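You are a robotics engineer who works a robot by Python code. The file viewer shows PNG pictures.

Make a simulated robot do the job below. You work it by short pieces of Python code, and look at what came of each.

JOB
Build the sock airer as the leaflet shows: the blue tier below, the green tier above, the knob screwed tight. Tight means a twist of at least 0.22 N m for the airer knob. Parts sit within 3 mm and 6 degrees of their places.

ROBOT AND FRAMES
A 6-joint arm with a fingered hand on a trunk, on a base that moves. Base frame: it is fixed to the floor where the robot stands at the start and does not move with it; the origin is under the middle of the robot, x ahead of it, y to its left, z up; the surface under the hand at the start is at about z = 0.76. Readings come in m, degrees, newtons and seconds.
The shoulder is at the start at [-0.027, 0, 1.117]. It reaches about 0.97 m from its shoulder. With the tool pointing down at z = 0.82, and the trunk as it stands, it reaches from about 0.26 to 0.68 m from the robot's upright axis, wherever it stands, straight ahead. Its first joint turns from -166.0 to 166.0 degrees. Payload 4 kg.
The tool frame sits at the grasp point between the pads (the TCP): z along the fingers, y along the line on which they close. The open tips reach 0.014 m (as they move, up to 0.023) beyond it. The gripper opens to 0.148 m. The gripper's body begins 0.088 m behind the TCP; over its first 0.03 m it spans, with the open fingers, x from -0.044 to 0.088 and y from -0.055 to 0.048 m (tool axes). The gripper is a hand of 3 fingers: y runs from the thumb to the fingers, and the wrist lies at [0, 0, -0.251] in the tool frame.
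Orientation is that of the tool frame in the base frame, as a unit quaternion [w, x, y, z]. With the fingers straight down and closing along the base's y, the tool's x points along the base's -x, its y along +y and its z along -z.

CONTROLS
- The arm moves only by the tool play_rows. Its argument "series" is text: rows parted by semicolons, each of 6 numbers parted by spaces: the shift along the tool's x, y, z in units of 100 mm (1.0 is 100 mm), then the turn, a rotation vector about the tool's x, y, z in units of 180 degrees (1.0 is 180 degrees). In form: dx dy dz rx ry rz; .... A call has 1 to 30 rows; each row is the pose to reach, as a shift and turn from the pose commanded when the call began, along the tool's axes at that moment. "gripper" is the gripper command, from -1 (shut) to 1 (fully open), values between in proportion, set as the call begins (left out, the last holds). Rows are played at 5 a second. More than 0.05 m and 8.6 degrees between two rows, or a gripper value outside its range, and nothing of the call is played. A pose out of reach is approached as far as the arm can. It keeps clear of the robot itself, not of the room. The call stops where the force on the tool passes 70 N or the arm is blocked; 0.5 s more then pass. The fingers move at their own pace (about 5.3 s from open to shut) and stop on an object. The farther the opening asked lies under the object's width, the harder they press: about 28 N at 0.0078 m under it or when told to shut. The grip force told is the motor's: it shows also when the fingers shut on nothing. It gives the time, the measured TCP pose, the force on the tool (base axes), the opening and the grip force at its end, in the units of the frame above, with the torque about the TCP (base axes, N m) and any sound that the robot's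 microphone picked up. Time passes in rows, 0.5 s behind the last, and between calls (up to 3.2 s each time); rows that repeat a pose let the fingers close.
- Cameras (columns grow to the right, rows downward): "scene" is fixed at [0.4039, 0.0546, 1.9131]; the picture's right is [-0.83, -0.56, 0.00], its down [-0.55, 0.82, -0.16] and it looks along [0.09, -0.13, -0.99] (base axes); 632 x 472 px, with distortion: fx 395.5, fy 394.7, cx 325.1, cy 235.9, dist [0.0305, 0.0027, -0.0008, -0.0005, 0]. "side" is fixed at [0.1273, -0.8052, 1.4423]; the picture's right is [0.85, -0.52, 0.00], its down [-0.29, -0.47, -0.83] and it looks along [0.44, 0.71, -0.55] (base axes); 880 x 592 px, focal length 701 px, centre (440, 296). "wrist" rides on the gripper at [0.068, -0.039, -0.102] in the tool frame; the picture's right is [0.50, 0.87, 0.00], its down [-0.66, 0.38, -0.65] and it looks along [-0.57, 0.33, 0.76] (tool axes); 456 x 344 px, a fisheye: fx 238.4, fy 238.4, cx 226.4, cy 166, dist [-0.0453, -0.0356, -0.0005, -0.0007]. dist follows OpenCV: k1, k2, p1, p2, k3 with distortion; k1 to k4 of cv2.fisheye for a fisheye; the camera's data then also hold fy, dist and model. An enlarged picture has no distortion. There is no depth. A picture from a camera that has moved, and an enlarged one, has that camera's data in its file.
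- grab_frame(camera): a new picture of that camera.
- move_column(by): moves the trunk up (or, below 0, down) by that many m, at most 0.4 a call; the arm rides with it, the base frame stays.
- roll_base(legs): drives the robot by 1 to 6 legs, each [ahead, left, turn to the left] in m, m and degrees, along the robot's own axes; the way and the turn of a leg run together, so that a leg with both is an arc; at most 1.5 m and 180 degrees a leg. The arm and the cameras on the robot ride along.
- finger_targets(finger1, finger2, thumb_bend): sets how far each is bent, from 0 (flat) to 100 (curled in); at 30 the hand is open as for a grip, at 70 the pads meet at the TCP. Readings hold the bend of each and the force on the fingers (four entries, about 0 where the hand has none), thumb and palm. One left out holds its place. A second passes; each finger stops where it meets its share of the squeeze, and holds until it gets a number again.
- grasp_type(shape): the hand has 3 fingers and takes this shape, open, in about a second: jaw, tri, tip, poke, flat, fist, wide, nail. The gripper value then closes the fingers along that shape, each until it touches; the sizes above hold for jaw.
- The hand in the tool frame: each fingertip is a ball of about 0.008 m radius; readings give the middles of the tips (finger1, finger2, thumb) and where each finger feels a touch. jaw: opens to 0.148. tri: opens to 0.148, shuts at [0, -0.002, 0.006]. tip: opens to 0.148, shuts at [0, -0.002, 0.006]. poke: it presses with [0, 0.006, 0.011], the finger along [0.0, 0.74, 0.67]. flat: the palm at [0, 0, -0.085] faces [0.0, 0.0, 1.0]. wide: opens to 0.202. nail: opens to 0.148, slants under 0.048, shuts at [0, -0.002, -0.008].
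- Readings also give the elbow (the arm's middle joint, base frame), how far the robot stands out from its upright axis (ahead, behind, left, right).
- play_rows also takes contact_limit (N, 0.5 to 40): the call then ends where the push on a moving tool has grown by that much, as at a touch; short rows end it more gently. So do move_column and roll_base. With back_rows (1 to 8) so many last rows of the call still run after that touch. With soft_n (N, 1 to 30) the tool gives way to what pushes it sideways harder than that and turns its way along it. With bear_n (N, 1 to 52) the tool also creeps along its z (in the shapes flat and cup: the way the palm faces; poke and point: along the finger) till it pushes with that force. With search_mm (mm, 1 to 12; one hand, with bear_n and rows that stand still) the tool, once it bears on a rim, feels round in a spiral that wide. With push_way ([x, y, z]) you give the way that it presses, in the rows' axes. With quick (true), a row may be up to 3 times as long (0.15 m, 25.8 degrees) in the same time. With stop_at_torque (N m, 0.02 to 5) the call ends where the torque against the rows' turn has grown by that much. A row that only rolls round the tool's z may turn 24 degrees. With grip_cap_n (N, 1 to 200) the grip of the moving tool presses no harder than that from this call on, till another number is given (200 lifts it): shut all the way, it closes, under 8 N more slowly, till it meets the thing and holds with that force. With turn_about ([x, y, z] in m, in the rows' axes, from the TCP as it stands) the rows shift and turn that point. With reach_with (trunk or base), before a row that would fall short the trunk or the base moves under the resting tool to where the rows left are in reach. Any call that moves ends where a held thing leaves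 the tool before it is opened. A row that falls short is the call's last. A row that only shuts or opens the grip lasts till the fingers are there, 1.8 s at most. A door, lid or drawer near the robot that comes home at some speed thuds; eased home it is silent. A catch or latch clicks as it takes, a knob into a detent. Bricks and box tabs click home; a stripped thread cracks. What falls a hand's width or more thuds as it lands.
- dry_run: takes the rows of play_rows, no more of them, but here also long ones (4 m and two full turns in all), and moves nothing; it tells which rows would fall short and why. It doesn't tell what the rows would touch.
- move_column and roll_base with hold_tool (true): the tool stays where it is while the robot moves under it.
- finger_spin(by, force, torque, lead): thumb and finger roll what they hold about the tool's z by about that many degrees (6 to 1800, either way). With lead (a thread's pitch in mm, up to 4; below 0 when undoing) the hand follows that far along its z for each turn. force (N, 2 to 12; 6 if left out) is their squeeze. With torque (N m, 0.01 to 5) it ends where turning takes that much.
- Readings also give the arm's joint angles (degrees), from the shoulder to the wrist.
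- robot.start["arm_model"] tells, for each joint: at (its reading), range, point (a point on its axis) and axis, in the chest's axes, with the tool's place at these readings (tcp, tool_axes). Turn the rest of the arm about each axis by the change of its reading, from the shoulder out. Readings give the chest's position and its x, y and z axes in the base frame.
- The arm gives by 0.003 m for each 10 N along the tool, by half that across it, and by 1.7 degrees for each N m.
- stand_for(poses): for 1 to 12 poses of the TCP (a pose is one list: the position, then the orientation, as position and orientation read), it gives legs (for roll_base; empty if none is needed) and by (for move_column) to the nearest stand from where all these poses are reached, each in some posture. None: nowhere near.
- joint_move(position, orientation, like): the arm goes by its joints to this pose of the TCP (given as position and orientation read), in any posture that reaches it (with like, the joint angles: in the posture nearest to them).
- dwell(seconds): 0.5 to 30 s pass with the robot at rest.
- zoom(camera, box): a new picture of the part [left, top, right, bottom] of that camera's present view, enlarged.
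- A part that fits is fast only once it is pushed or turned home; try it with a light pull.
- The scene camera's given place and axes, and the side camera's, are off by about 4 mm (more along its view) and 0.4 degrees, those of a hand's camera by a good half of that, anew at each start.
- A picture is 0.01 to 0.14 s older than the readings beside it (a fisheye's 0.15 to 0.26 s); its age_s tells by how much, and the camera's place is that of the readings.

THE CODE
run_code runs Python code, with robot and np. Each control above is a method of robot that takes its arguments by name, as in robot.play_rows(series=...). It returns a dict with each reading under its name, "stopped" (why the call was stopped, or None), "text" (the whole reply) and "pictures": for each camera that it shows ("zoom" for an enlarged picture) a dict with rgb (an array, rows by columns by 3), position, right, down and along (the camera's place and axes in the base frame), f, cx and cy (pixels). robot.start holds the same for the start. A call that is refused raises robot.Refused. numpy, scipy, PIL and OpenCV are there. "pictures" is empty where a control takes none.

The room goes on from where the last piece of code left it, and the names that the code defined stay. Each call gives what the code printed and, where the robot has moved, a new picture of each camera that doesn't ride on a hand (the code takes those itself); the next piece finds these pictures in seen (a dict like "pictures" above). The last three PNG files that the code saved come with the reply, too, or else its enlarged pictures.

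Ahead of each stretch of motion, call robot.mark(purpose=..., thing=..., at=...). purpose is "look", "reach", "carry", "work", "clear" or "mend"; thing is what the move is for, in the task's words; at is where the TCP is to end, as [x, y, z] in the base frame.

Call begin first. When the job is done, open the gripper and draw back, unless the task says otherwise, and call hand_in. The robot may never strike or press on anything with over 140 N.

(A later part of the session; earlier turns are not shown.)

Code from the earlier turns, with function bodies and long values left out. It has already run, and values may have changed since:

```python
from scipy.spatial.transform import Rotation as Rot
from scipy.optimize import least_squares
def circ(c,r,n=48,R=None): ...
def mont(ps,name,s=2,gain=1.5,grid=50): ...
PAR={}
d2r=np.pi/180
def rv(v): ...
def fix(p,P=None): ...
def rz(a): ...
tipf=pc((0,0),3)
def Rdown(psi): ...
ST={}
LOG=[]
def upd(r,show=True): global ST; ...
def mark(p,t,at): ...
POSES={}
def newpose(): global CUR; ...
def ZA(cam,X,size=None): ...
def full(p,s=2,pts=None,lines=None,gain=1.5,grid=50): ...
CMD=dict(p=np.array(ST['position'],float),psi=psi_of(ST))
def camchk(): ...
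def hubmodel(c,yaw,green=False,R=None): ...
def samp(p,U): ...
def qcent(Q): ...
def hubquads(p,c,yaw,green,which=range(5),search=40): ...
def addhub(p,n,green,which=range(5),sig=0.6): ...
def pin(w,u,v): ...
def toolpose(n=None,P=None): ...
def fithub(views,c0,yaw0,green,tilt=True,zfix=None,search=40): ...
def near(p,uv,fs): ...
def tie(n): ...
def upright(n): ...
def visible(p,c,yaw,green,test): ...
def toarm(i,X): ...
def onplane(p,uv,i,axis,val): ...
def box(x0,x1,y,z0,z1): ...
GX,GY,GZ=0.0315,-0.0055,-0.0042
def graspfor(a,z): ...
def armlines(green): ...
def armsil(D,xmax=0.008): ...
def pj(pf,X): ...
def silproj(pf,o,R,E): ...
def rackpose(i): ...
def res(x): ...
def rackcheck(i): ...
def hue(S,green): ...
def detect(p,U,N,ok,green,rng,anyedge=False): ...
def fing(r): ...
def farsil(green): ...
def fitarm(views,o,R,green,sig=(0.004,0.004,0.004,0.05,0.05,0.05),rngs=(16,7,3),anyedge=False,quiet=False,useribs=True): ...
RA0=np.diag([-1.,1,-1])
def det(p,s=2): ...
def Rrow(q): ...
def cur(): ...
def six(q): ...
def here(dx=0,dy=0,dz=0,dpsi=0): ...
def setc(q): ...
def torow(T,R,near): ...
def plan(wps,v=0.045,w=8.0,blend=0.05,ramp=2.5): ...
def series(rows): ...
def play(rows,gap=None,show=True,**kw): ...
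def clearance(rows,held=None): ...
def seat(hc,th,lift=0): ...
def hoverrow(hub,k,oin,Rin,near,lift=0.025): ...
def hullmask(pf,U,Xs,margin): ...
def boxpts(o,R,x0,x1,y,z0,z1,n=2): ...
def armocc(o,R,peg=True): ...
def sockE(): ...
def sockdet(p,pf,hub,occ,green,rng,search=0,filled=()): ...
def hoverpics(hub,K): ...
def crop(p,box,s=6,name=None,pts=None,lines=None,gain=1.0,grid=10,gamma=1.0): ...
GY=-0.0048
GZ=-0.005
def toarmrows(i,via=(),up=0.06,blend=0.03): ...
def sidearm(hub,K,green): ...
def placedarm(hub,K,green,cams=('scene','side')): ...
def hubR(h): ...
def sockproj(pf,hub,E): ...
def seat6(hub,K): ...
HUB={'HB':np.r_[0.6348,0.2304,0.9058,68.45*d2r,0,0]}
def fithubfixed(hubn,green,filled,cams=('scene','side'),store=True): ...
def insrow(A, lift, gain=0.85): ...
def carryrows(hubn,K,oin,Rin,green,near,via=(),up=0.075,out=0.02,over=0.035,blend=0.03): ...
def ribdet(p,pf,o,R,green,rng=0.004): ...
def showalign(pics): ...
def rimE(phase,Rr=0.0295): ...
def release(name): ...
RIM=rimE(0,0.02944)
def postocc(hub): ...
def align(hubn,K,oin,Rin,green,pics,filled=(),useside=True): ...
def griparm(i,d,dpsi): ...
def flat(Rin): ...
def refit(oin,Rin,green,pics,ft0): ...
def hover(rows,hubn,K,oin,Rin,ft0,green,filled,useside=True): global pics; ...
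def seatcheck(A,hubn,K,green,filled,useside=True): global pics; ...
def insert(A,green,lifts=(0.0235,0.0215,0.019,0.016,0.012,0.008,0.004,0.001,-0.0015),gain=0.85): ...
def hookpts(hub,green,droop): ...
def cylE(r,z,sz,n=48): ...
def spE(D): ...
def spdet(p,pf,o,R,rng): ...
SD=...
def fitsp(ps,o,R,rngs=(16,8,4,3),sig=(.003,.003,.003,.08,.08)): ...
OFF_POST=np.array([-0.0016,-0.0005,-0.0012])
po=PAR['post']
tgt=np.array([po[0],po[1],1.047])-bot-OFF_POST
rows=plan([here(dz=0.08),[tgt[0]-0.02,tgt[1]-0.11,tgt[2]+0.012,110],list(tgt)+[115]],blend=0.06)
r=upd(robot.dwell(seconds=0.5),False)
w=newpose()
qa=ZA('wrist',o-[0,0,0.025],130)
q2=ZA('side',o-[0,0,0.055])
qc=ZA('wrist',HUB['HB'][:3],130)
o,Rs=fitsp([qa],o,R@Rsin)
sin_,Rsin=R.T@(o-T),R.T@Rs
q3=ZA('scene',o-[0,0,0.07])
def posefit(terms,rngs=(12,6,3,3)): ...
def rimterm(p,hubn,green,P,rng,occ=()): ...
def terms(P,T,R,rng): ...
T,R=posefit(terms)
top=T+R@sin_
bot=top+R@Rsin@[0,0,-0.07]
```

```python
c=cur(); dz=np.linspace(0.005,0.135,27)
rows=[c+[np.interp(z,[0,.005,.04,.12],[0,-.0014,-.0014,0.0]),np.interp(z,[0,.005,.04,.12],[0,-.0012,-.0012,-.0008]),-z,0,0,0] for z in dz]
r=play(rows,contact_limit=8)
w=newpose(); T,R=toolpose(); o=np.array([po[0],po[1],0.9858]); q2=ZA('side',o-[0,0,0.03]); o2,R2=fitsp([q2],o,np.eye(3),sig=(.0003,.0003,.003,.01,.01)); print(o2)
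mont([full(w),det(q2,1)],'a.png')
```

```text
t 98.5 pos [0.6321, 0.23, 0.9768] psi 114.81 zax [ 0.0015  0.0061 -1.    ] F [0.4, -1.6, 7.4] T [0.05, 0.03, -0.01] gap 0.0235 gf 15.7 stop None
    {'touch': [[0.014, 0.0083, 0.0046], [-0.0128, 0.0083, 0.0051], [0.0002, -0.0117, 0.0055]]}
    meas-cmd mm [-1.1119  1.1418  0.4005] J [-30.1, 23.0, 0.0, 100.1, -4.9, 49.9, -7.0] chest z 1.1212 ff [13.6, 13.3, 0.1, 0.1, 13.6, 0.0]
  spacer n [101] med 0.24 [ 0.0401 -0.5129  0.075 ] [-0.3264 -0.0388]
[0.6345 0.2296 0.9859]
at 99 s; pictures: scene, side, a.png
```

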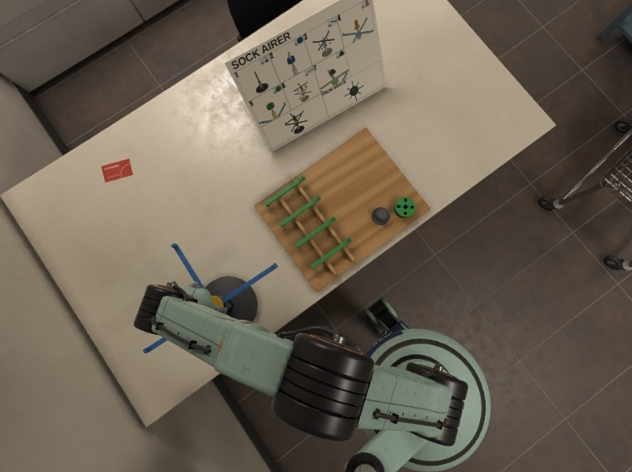

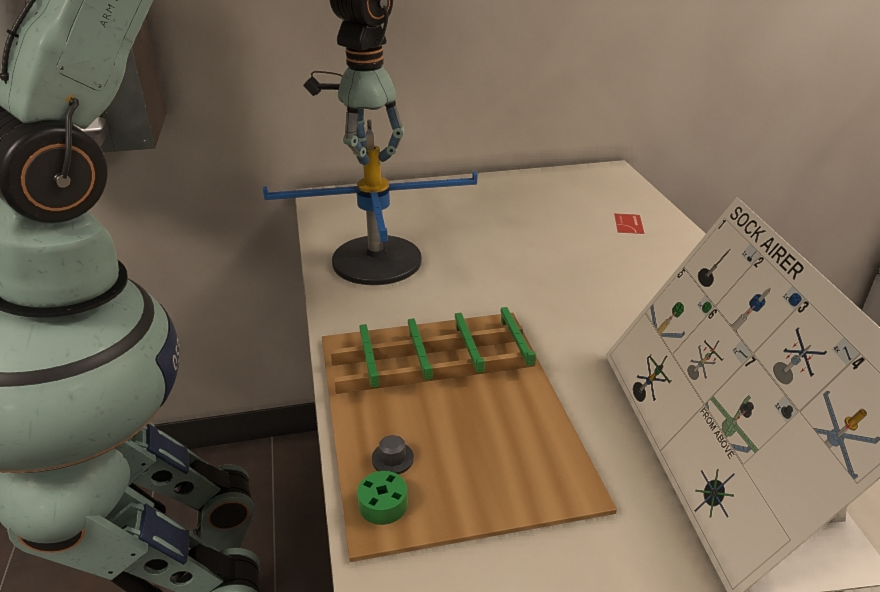

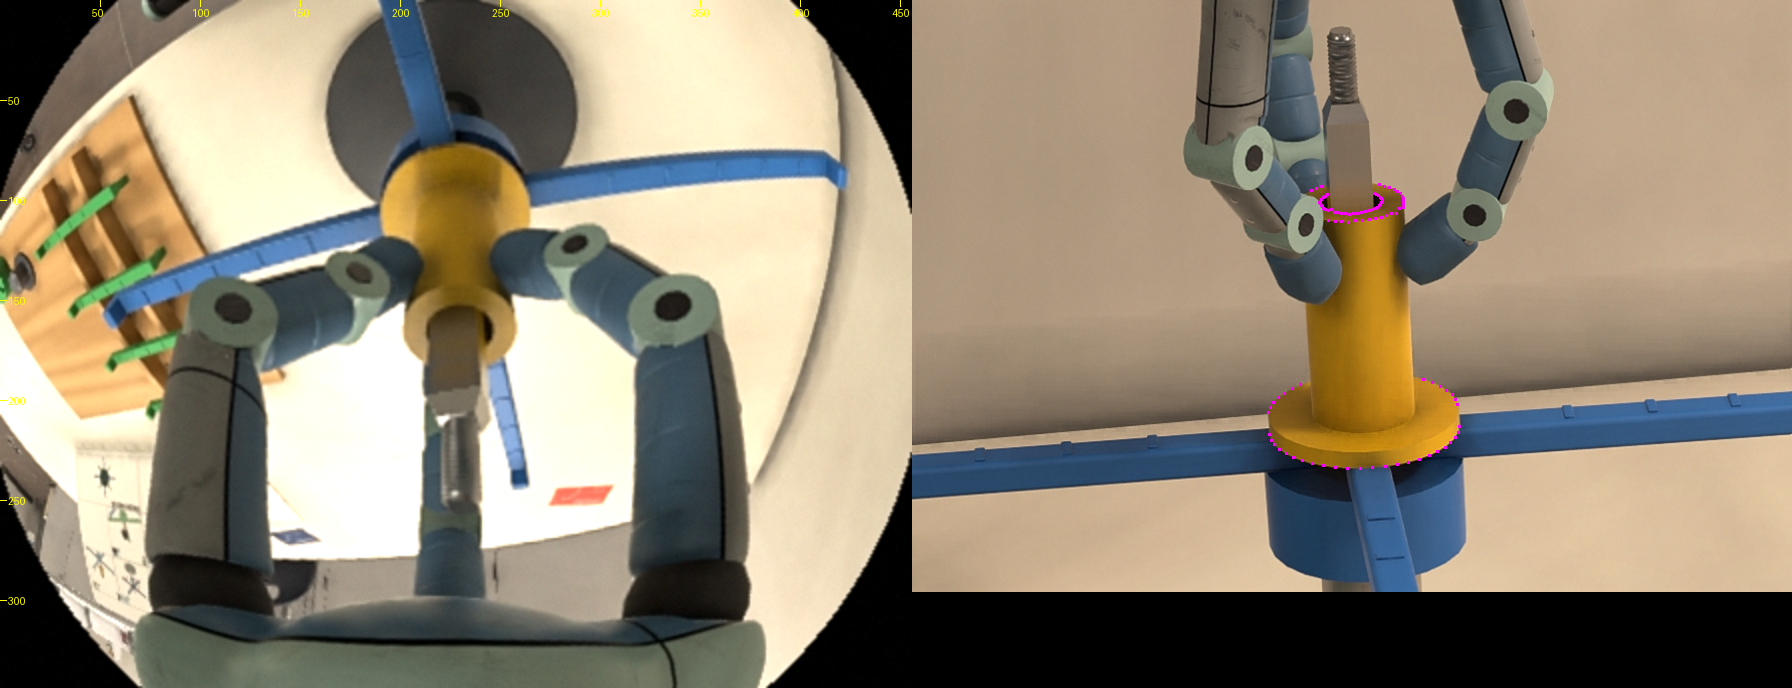

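```python
mark('clear','spacer',CMD['p']+[0,0,0.1]); r=play([here(dz=0.0)],gap=0.04)
hg=PAR['hubG']; gp=np.array([hg[0],hg[1],hg[2]-0.004])-[-0.0008,0,-0.0005]; gpsi=32.4
rows=plan([here(dz=0.11),[gp[0]+0.015,gp[1]+0.03,0.90,gpsi+3],[gp[0],gp[1],gp[2]+0.05,gpsi],list(gp)+[gpsi]],blend=0.03); print(len(rows)); clearance(rows[1:])
mark('reach','green hub',gp); r=play(rows,gap=0.078); fing(r); assert not r['stopped'] and max(r['finger forces'])<1
r=play([here()],gap=0.0,grip_cap_n=18); fing(r)
w=newpose(); T,R=toolpose(); q1=ZA('wrist',hg[:3],120)
c,Rh,yaw=fithub([(q1,range(5))],hg,hg[3],True); hin=R.T@(c-T); Rhin=R.T@Rh; print(hin)
mont([full(w),full(q1,lines=hubmodel(c,yaw,True,Rh))],'a.png')
```

```text
t 100.3 pos [0.6325, 0.2306, 0.9776] psi 114.81 zax [ 0.0005  0.0044 -1.    ] F [0.3, -0.5, -0.6] T [0.02, 0.05, 0.02] gap 0.0416 gf 0.1 stop None
    {'mean force': [-0.19, -0.1, 0.79]}
    meas-cmd mm [-0.7119  1.7418  1.2005] J [-30.1, 22.9, 0.0, 100.1, -4.9, 50.0, -7.0] chest z 1.1211 ff [0.0, 0.0, 0.0, 0.0, 0.1, 0.0]
21
room mm (hand, bar): {'post': (np.float64(-4.8), None), 'hub': (np.float64(54.8), None), 'arm-21': (np.float64(44.0), None), 'arm158': (np.float64(46.2), None), 'arm68': (np.float64(44.0), None), 'arm248': (np.float64(45.7), None)}
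t 105.0 pos [0.3687, -0.2942, 0.7906] psi 32.63 zax [ 0.  0. -1.] F [0.0, -0.4, 0.4] T [-0.01, 0.06, -0.01] gap 0.0776 gf 0.1 stop None
    meas-cmd mm [-0.8632 -0.7058 -1.0419] J [44.3, 40.8, 0.0, 111.6, 14.9, 22.4, -15.6] chest z 1.1211 ff [0.0, 0.0, 0.0, 0.0, 0.0, 0.1]
   tips [[0.0403, 0.023, 0.007], [-0.04, 0.0235, 0.0058], [0.0001, -0.0464, 0.0055]] bend [49.0, 49.0, 49.0] ff [0.0, 0.0, 0.0, 0.0, 0.0, 0.1]
t 106.6 pos [0.3687, -0.2943, 0.7906] psi 32.63 zax [ 0.  0. -1.] F [-0.4, 0.4, -0.1] T [0.03, 0.0, 0.01] gap 0.0545 gf 18.0 stop None
    {'mean force': [-0.01, -0.19, 0.14], 'touch': [[0.027, 0.0153, 0.0045], [-0.0244, 0.0138, 0.0048], [0.0009, -0.0294, 0.0052]]}
    meas-cmd mm [-0.8632 -0.8058 -1.0419] J [44.3, 40.8, 0.0, 111.7, 14.9, 22.4, -15.6] chest z 1.1211 ff [15.7, 16.8, 0.0, 0.0, 16.2, 0.0]
   tips [[0.0309, 0.0177, 0.0051], [-0.029, 0.0169, 0.0052], [-0.0002, -0.034, 0.0052]] bend [55.0, 57.0, 55.0] ff [15.7, 16.8, 0.0, 0.0, 16.2, 0.0]
  hub fit [ 0.3697 -0.2938  0.7968] yaw 30.85 tilt [-0.2955  0.2027] grow mm 0.08 rms 0.15
[ 0.0018  0.0002 -0.006 ]
at 107 s; pictures: scene, side, a.png
```

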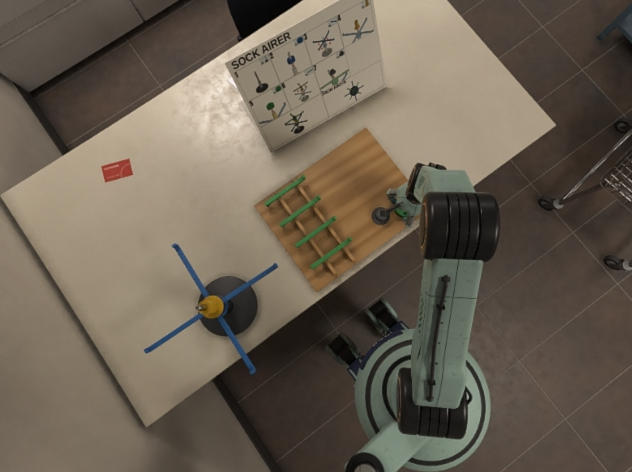

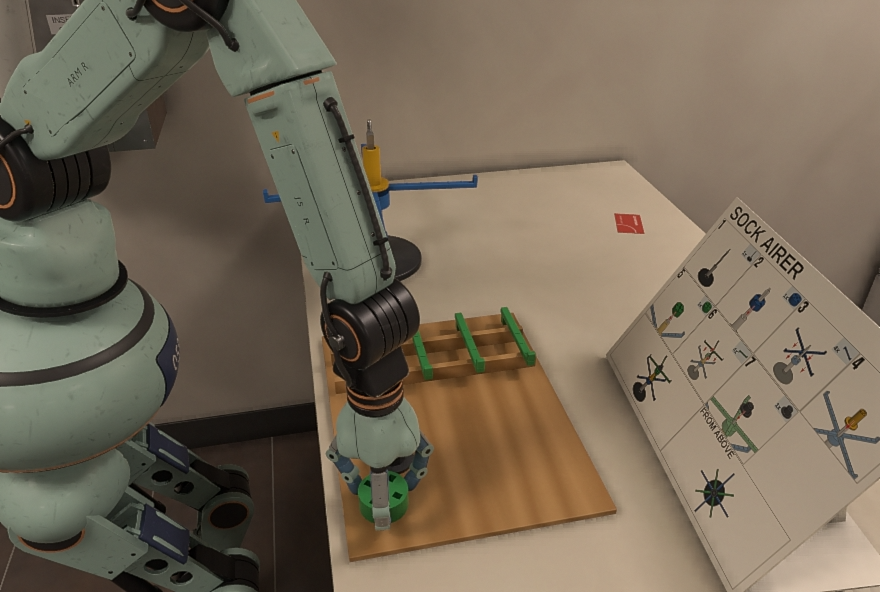

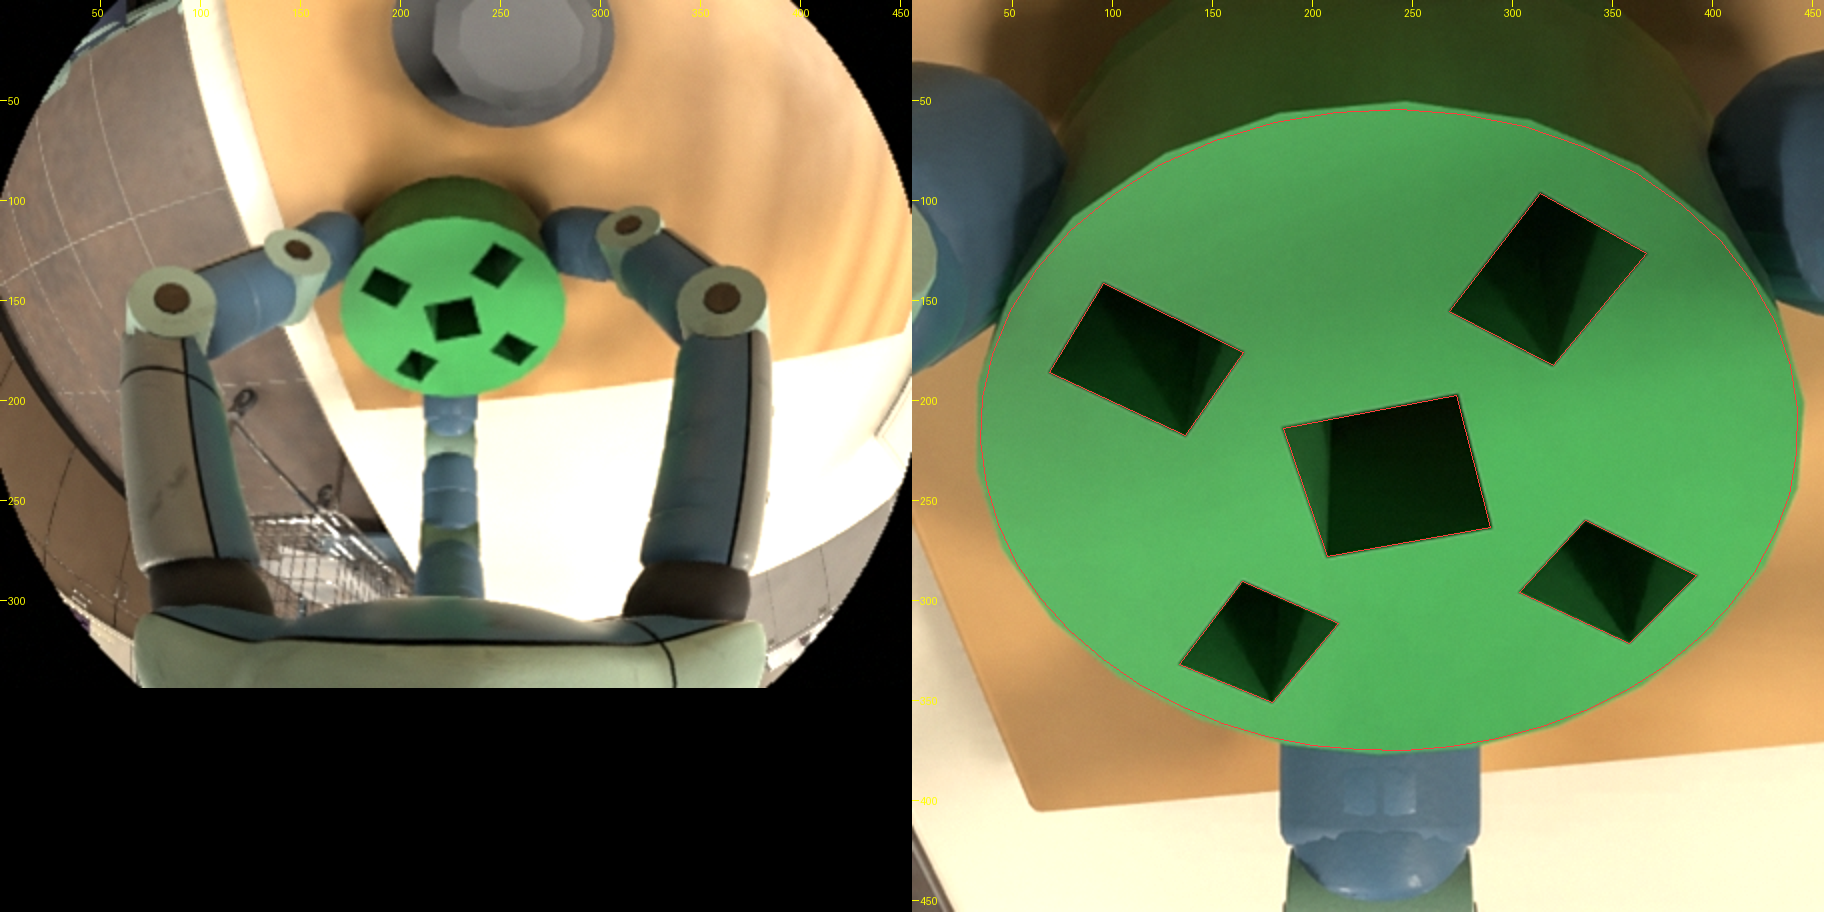

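```python
psi=CMD['psi']+(68.6+45-yaw/d2r); tgt=np.array([po[0],po[1],1.036+0.009+0.026])-Rdown(psi).apply(hin)-[-0.0008,0,-0.002]
mark('carry','green hub',[tgt[0],tgt[1],1.007])
rows=plan([here(dz=0.08),[tgt[0]-0.045,tgt[1]-0.10,tgt[2]+0.014,psi-4],list(tgt)+[psi]],blend=0.06); print(len(rows))
r=play(rows); r=upd(robot.dwell(seconds=0.5),False); fing(r)
w=newpose(); camchk(); T,R=toolpose(); c0=T+R@hin
q1=ZA('wrist',c0,120); q2=ZA('side',c0-[0,0,0.03]); qc=ZA('wrist',HUB['HB'][:3],130); q3=ZA('scene',c0)
c,Rh,yaw=fithub([(q1,range(5))],c0,113.6*d2r,True); hin=R.T@(c-T); Rhin=R.T@Rh; print(hin)
def heldhub(T,R):
    M=R@Rhin; y=np.arctan2(M[1,0],M[0,0]); return np.r_[T+R@hin,y,Rot.from_matrix(M@rz(-y)).as_rotvec()[:2]]
SPO=np.array([po[0],po[1],0.9862])
def terms(P,T,R,rng):
    F=[]; pf=fix(qc,P); ok,Q,N=spdet(qc,pf,SPO,np.eye(3),rng); k=(np.nonzero(ok)[0]>=96); E=spE(SD)[ok][k]; Q=Q[k]; N=N[k]; qc['_det']=Q
    F.append(lambda P,T,R,E=E,Q=Q,N=N:((silproj(fix(qc,P),SPO,np.eye(3),E)[0]-Q)*N).sum(1)/.8)
    for p in (q2,q3):
        pf=fix(p); U,N,ok=silproj(pf,T+R@hin,R@Rhin,RIM); Q,ok=detect(p,U,N,ok,1,rng); ok&=hue(samp(p,Q-3*N),1)>0.2; p['_det']=Q[ok]
        if ok.any(): F.append(lambda P,T,R,pf=pf,ok=ok,Q=Q,N=N:((silproj(pf,T+R@hin,R@Rhin,RIM[ok])[0]-Q[ok])*N[ok]).sum(1)/.8)
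    return F
T,R=posefit(terms); h=heldhub(T,R); print('hub-tip',(h[:3]-tipf(PAR))*1e3,h[3:]/d2r)
mont([det(qc),det(q2,1)],'a.png')
```

```text
19
t 110.8 pos [0.6347, 0.2276, 1.0673] psi 115.07 zax [ 0.0011  0.0017 -1.    ] F [0.3, 0.5, -0.2] T [0.01, 0.03, 0.02] gap 0.0545 gf 18.1 stop None
    {'touch': [[0.027, 0.0153, 0.0048], [-0.0243, 0.0141, 0.0055], [-0.0003, -0.029, 0.0053]]}
    meas-cmd mm [-1.1223 -0.8314  0.3402] J [-30.9, 16.9, 0.0, 93.6, -4.7, 62.5, -7.6] chest z 1.1211 ff [16.7, 16.5, 0.0, 0.1, 17.1, 0.0]
   tips [[0.0309, 0.0177, 0.0051], [-0.029, 0.0169, 0.0052], [-0.0002, -0.034, 0.0052]] bend [55.0, 57.0, 55.0] ff [16.7, 16.4, 0.0, 0.1, 17.2, 0.0]
p33 tcp by cam [0.6338 0.2278 1.0676] reading [0.6345 0.2273 1.0673] cmd [0.6358 0.2284 1.067 ] zax [ 0.0015  0.0038 -1.    ] psi 115.11360504982314
  hub fit [0.6334 0.2295 1.074 ] yaw 113.24 tilt [ 0.0924 -0.1825] grow mm 0.08 rms 0.18
[ 0.0017  0.0004 -0.0063]
  n/med [(36, 0.36), (56, 0.1), (4, 0.08)] hand-cmd [-1.371  -0.924  -0.2933] [ 0.0017  0.0008 -1.    ]
hub-tip [-0.4196 -0.9234 36.9984] [113.2759  -0.0794  -0.1931]
at 111 s; pictures: scene, side, a.png
```

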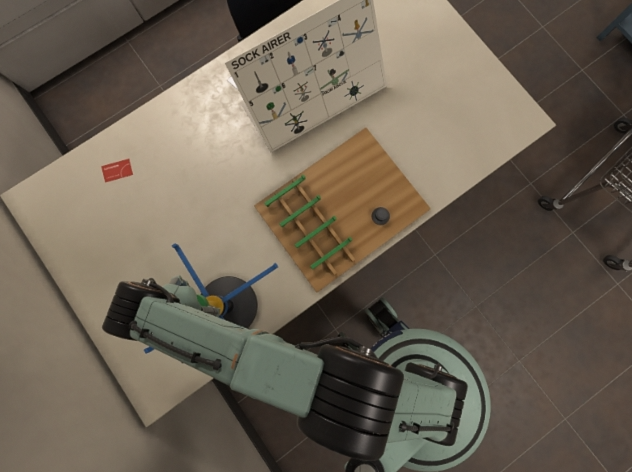

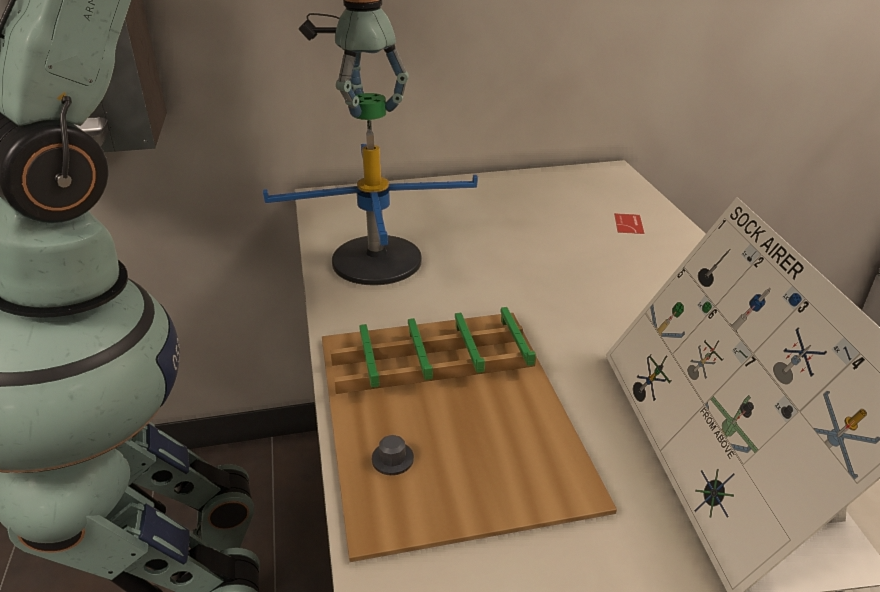

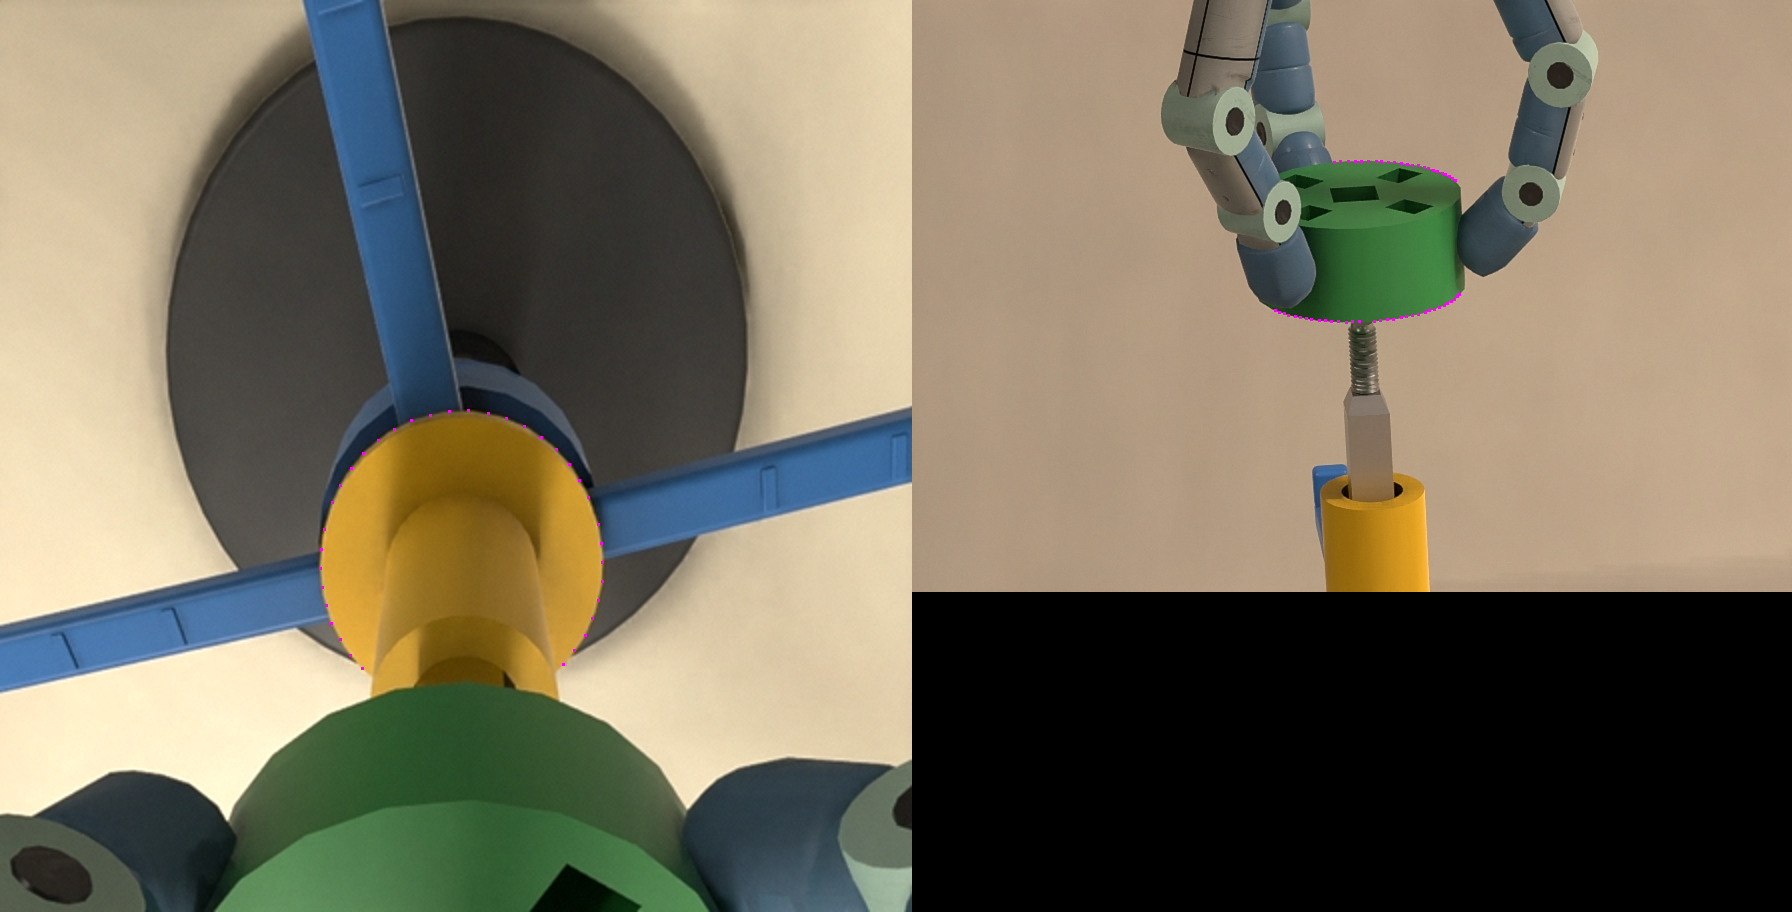

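```python
c=cur(); rows=[c+[0.0004,0.0009,-z,0.3,0,0] for z in np.linspace(0.004,0.063,13)]
r=play(rows,contact_limit=7)
HUB['HG']=np.r_[0.6346,0.2303,1.0118,113.6*d2r,0,0]
w=newpose(); q2=ZA('side',HUB['HG'][:3]); mont([full(w),full(q2,1,lines=hubmodel(HUB['HG'],HUB['HG'][3],True))],'a.png')
```

```text
t 114.8 pos [0.6348, 0.2291, 1.007] psi 115.07 zax [ 0.0038  0.0023 -1.    ] F [1.1, 0.8, 2.8] T [-0.02, 0.03, -0.02] gap 0.0545 gf 18.5 stop stopped in row 13: the force on the tool changed by as much as was asked; the commanded pose now lies on the row's line, as far along as the tool got
    {'touch': [[0.0266, 0.016, 0.0054], [-0.0255, 0.0137, 0.0047], [-0.0001, -0.0289, 0.0049]], 'stopped in row 13': "the force on the tool changed by as much as was asked; the commanded pose now lies on the row's line, as far along as the tool got"}
    meas-cmd mm [-1.4223 -0.2314  0.    ] J [-30.4, 21.0, 0.0, 98.1, -5.0, 53.9, -7.2] chest z 1.1211 ff [17.6, 16.8, 0.1, 0.0, 17.9, 0.0]
at 115 s; pictures: scene, side, a.png
```

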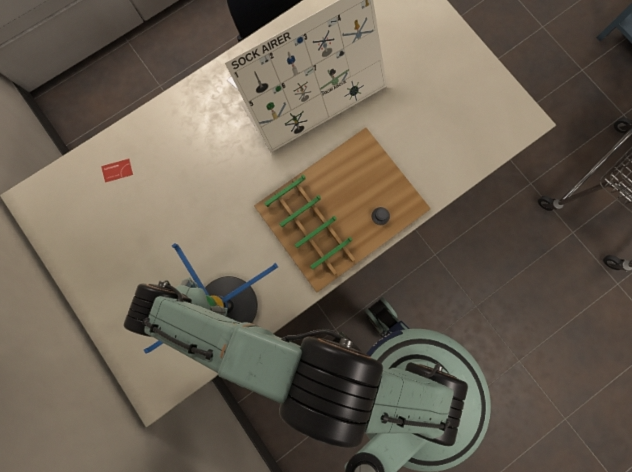

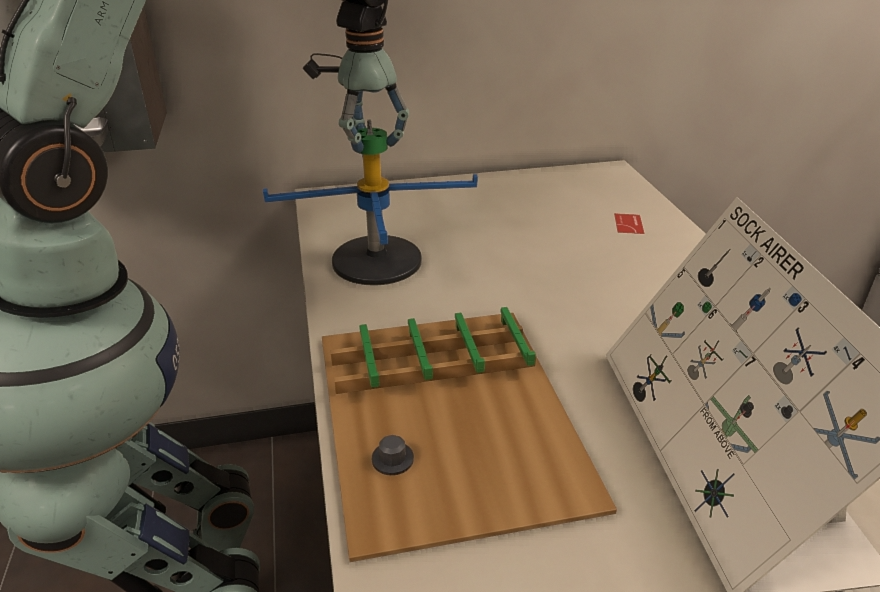

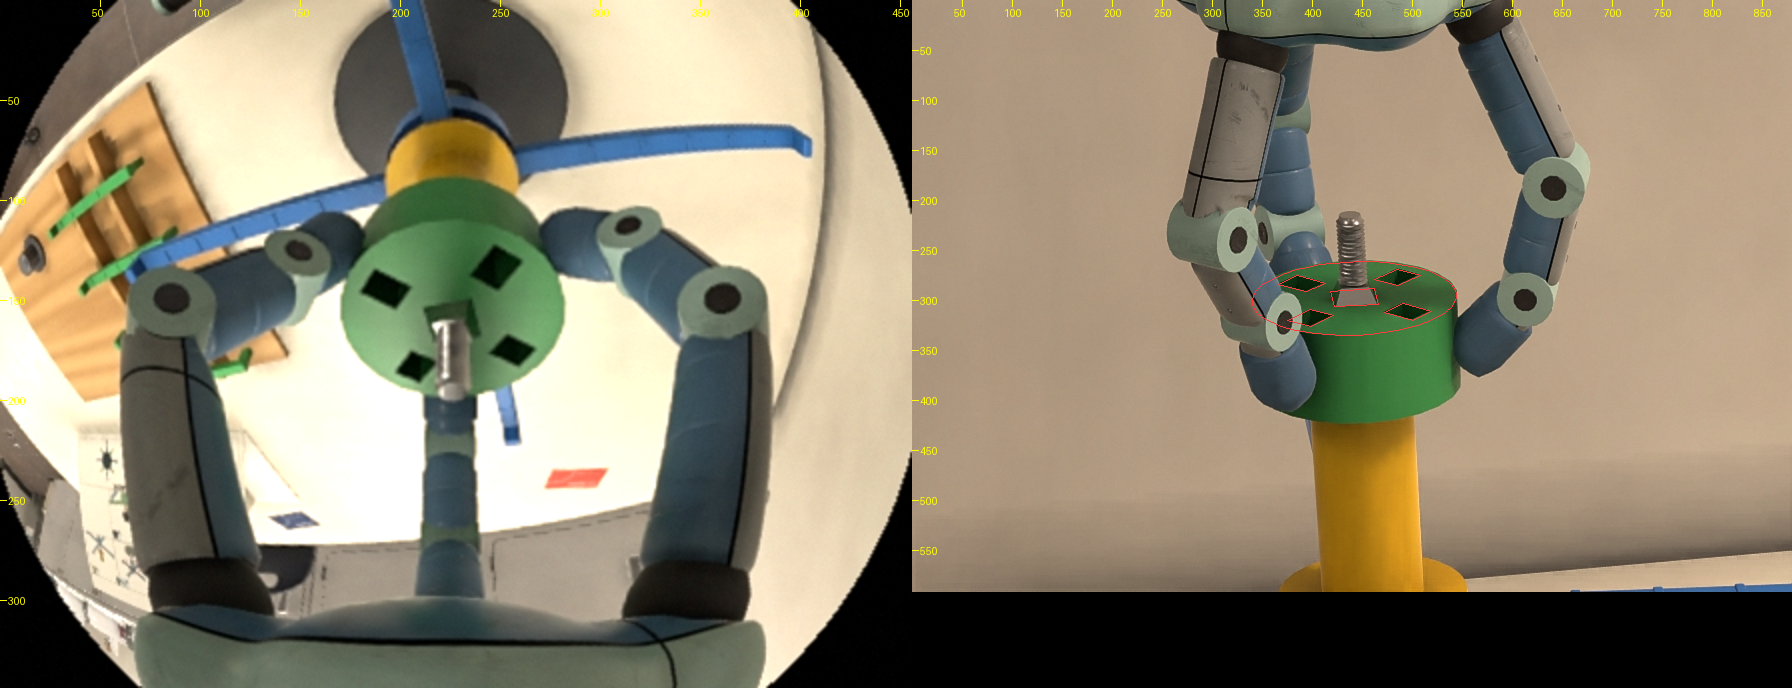

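```python
HUBTOP=1.0118; RG=np.eye(3); MIR=1
def setgrip(m):
    global RG,MIR
    MIR=m; RG=np.eye(3) if m==1 else rz(-60*d2r)
def graspfor(a,z):
    psi=a[2]/d2r+180-(0 if MIR==1 else 60); c=np.array([a[0],a[1],z])+rz(a[2])@np.array([GX,0,GZ]); return c-Rdown(psi).apply(RG@[0,MIR*GY,0.006]),psi
def flat(Rin): return RG@rz(Rot.from_matrix(RG.T@Rin@RA0.T).as_rotvec()[2])@RA0
def hoverpics(hub,K):
    w=newpose(); T,R=toolpose(); th=hub[3]+K*np.pi/2; R=R@RG
    return (ZA('wrist',T+R@[0.05,0,0.004],110),ZA('wrist',T+R@[-0.03,0,0.002],110),ZA('wrist',T+R@[0.08,0,0.035],110),ZA('side',hub[:3]+0.04*np.array([np.cos(th),np.sin(th),0.25])))
def griparm(i,d,dpsi):
    assert np.abs(d-[0,0,-0.021]).max()<0.004
    r=play([here(d[0]*.7,d[1]*.7,d[2]*.3,dpsi*.7),here(d[0],d[1],d[2]*.7,dpsi),here(*d,dpsi)],contact_limit=5); assert not r['stopped']
    r=upd(robot.finger_targets(finger1=64,finger2=64,thumb_bend=73) if MIR==1 else robot.finger_targets(finger1=73,finger2=64,thumb_bend=64)); fing(r)
    return inhand(i)
def inhand(i):
    r=ST; w=newpose(); T,R=toolpose(); Rg=R@RG; qa=ZA('wrist',T+Rg@[0.05,0,0.004],110); qb=ZA('wrist',T+Rg@[-0.03,0,0.002],110); ft=np.array(r['fingertips']); fy=np.sort((ft@RG)[:,1]*MIR)
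    o,Ra,_=fitarm([(qa,0.002),(qb,'far')],T+Rg@[GX,MIR*(fy[0]+fy[1:].mean())/2,0.002],Rg@RA0,i%2,sig=(.004,.004,.004,.1,.05,.05),rngs=(24,10,5,3))
    oin,Rin=R.T@(o-T),R.T@Ra; a=Rot.from_matrix(RG.T@Rin@RA0.T).as_rotvec()/d2r; print('in hand',RG.T@oin,a); mont([det(qa),det(qb)],'b.png')
    assert r['gripper_force']>6 and np.abs(a).max()<4 and np.abs(RG.T@oin-[GX,0,0.002]).max()<0.004
    return oin,Rin,ft
mark('clear','green hub',CMD['p']+[0,0,0.06]); r=play([here()],gap=0.07)
rows,gp=toarmrows(7,up=0.075); mark('reach','green arm',gp)
r=play(rows,gap=0.028,grip_cap_n=14); r=upd(robot.dwell(seconds=0.5),False); fing(r)
d,dpsi,qa=rackcheck(7); fithubfixed('HG',1,[]); mont([det(qa)],'a.png')
```

```text
t 115.8 pos [0.6345, 0.2299, 1.006] psi 115.07 zax [ 0.0038  0.0023 -1.    ] F [0.2, 1.0, -0.6] T [0.0, 0.0, -0.03] gap 0.0709 gf 0.0 stop None
    {'mean force': [0.34, -0.04, 1.49]}
    meas-cmd mm [-1.7223  0.5686 -1.    ] J [-30.4, 21.1, 0.0, 98.1, -5.0, 53.7, -7.2] chest z 1.1211 ff [0.0, 0.1, 0.0, 0.1, 0.1, 0.0]
15
room mm (hand, bar): {'post': (np.float64(4.8), None), 'hub': (np.float64(-10.0), None), 'arm-21': (np.float64(74.3), None), 'arm158': (np.float64(75.9), None), 'arm68': (np.float64(74.3), None), 'arm248': (np.float64(73.7), None)}
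t 117.2 pos [0.6459, 0.1466, 1.0321] psi 105.37 zax [ 0.  0. -1.] F [-0.2, 0.0, -0.4] T [0.02, -0.03, 0.02] gap 0.029 gf 0.0 stop stopped in row 5: the held thing left the tool; the commanded pose is now the measured one
    {'stopped in row 5': 'the held thing left the tool; the commanded pose is now the measured one'}
    meas-cmd mm [0. 0. 0.] J [-20.7, 18.3, 0.0, 96.6, -3.4, 57.5, -8.3] chest z 1.1211 ff [0.0, 0.0, 0.0, 0.0, 0.0, 0.0]
   tips [[0.0187, 0.0115, 0.0062], [-0.0185, 0.0115, 0.0046], [0.0002, -0.0226, 0.0062]] bend [63.0, 63.0, 62.0] ff [0.0, 0.0, 0.1, 0.1, 0.0, 0.1]
  arm fit n [[10, 0, 0, 0], [10, 0, 0, 0]] ribs [] med px 0.15 d mm [-0.0985  4.0627  0.1727] deg [ 0.     -0.      3.0513]
to grasp mm [  46.2353 -292.5863 -229.3386] dpsi -32.14
HG n [78, 113] [0.6357 0.2287 1.0123] d mm [ 1.0597 -1.5873  0.4887] yaw,tilt [112.7605  -0.0783   0.017 ]
at 118 s; pictures: scene, side, a.png
```

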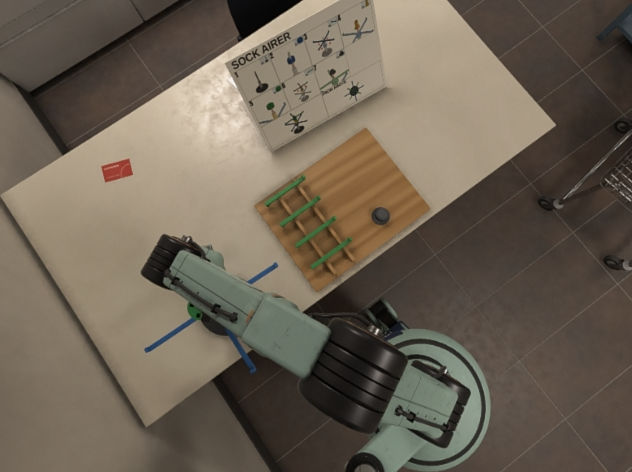

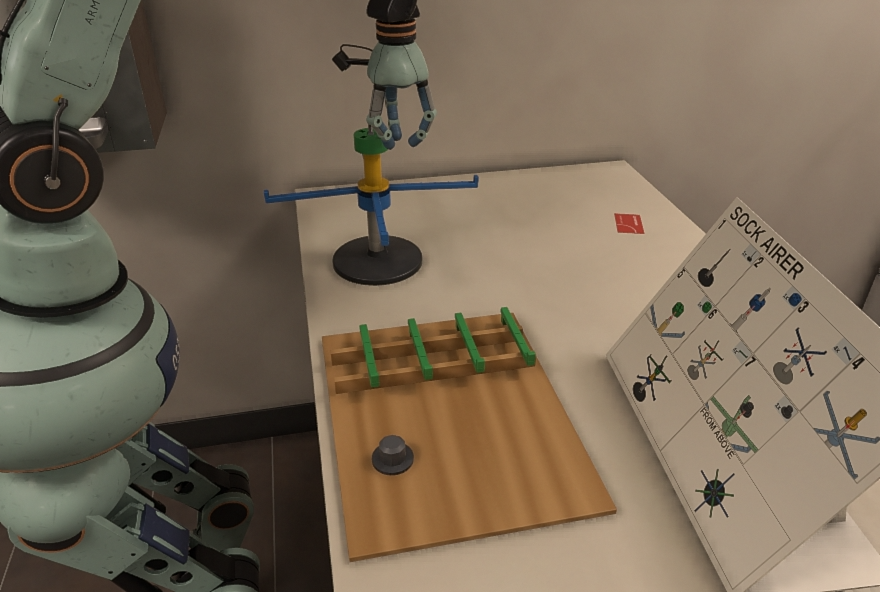

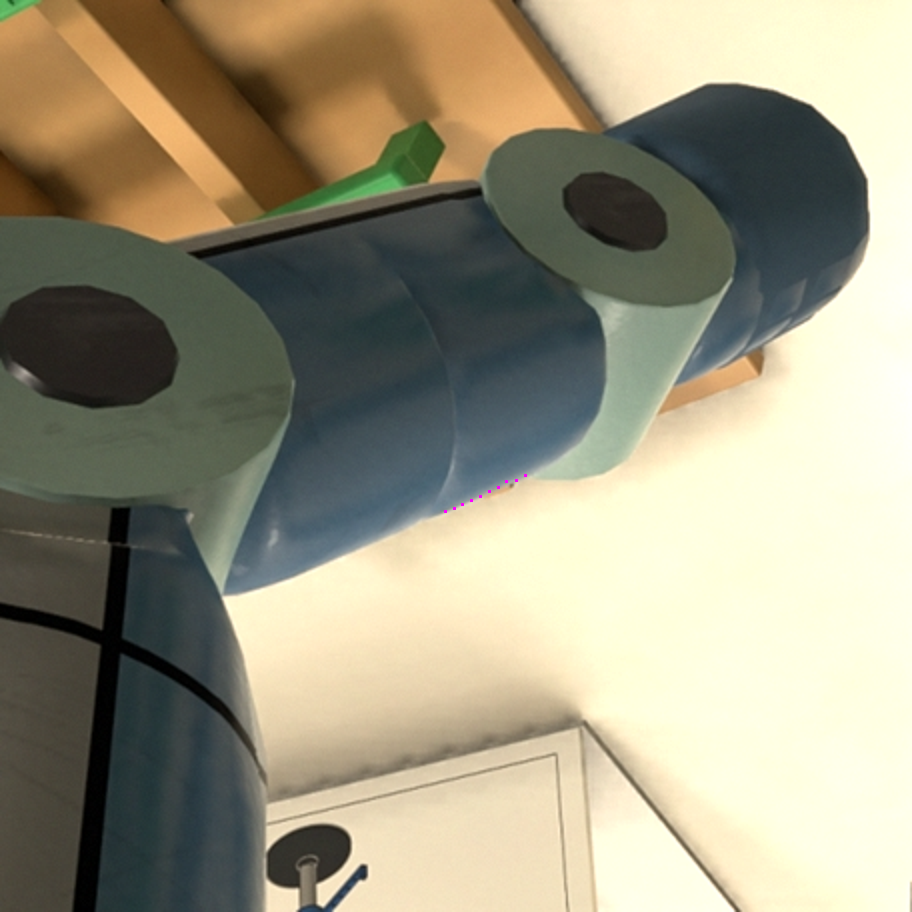

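```python
print(LOG[-2]['text'])
qs=ZA('side',[po[0],po[1],1.0]); qc_=ZA('scene',[po[0],po[1],1.0]); qf=ZA('side',[po[0],po[1],0.84]); w=newpose()
L=hubmodel([0.6346,0.2303,1.0118],113.6*d2r,True)
mont([full(qs,1,lines=L,pts=[tipf(PAR)]),full(qf,1,lines=hubmodel(HUB['HB'][:3]-[0,0,0.026],0)[5:])],'a.png'); mont([full(qc_,2,lines=L,pts=[tipf(PAR)]),full(w,1)],'b.png')
```

```text
t: 117.2
position: [0.6459, 0.1466, 1.0321]
orientation: [0.0, 0.606, 0.795, 0.0]
ft_force: [-0.2, 0.0, -0.4]
wrist_torque: [0.02, -0.03, 0.02]
finger_gap: 0.029
gripper_force: 0.0
shape: jaw
bend: [68.0, 69.0, 63.0]
finger forces: [0.0, 0.0, 0.0, 0.0, 0.0, 0.0]
fingertips: [[0.0122, 0.0071, 0.0018], [-0.0107, 0.007, 0.0021], [0.0001, -0.0169, 0.0023]]
joint angles: [-20.7, 18.3, 0.0, 96.6, -3.4, 57.5, -8.3]
elbow: [0.3325, 0.1093, 1.4388]
joints allow a turn about the tool's z of: [180.0, -160.0]
trunk travel left (down, up): [-0.267, 0.05]
robot x, y, heading: [0.1611, 0.1013, -15.1]
stands out: [0.51, 0.283, 0.354, 0.26]
chest position: [0.1085, 0.1142, 1.1211]
chest axes: [[0.9557, -0.2591, -0.1399], [0.2616, 0.9652, -0.0003], [0.1351, -0.0363, 0.9902]]
stopped in row 5: the held thing left the tool; the commanded pose is now the measured one
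at 118 s; pictures: a.png, b.png
```

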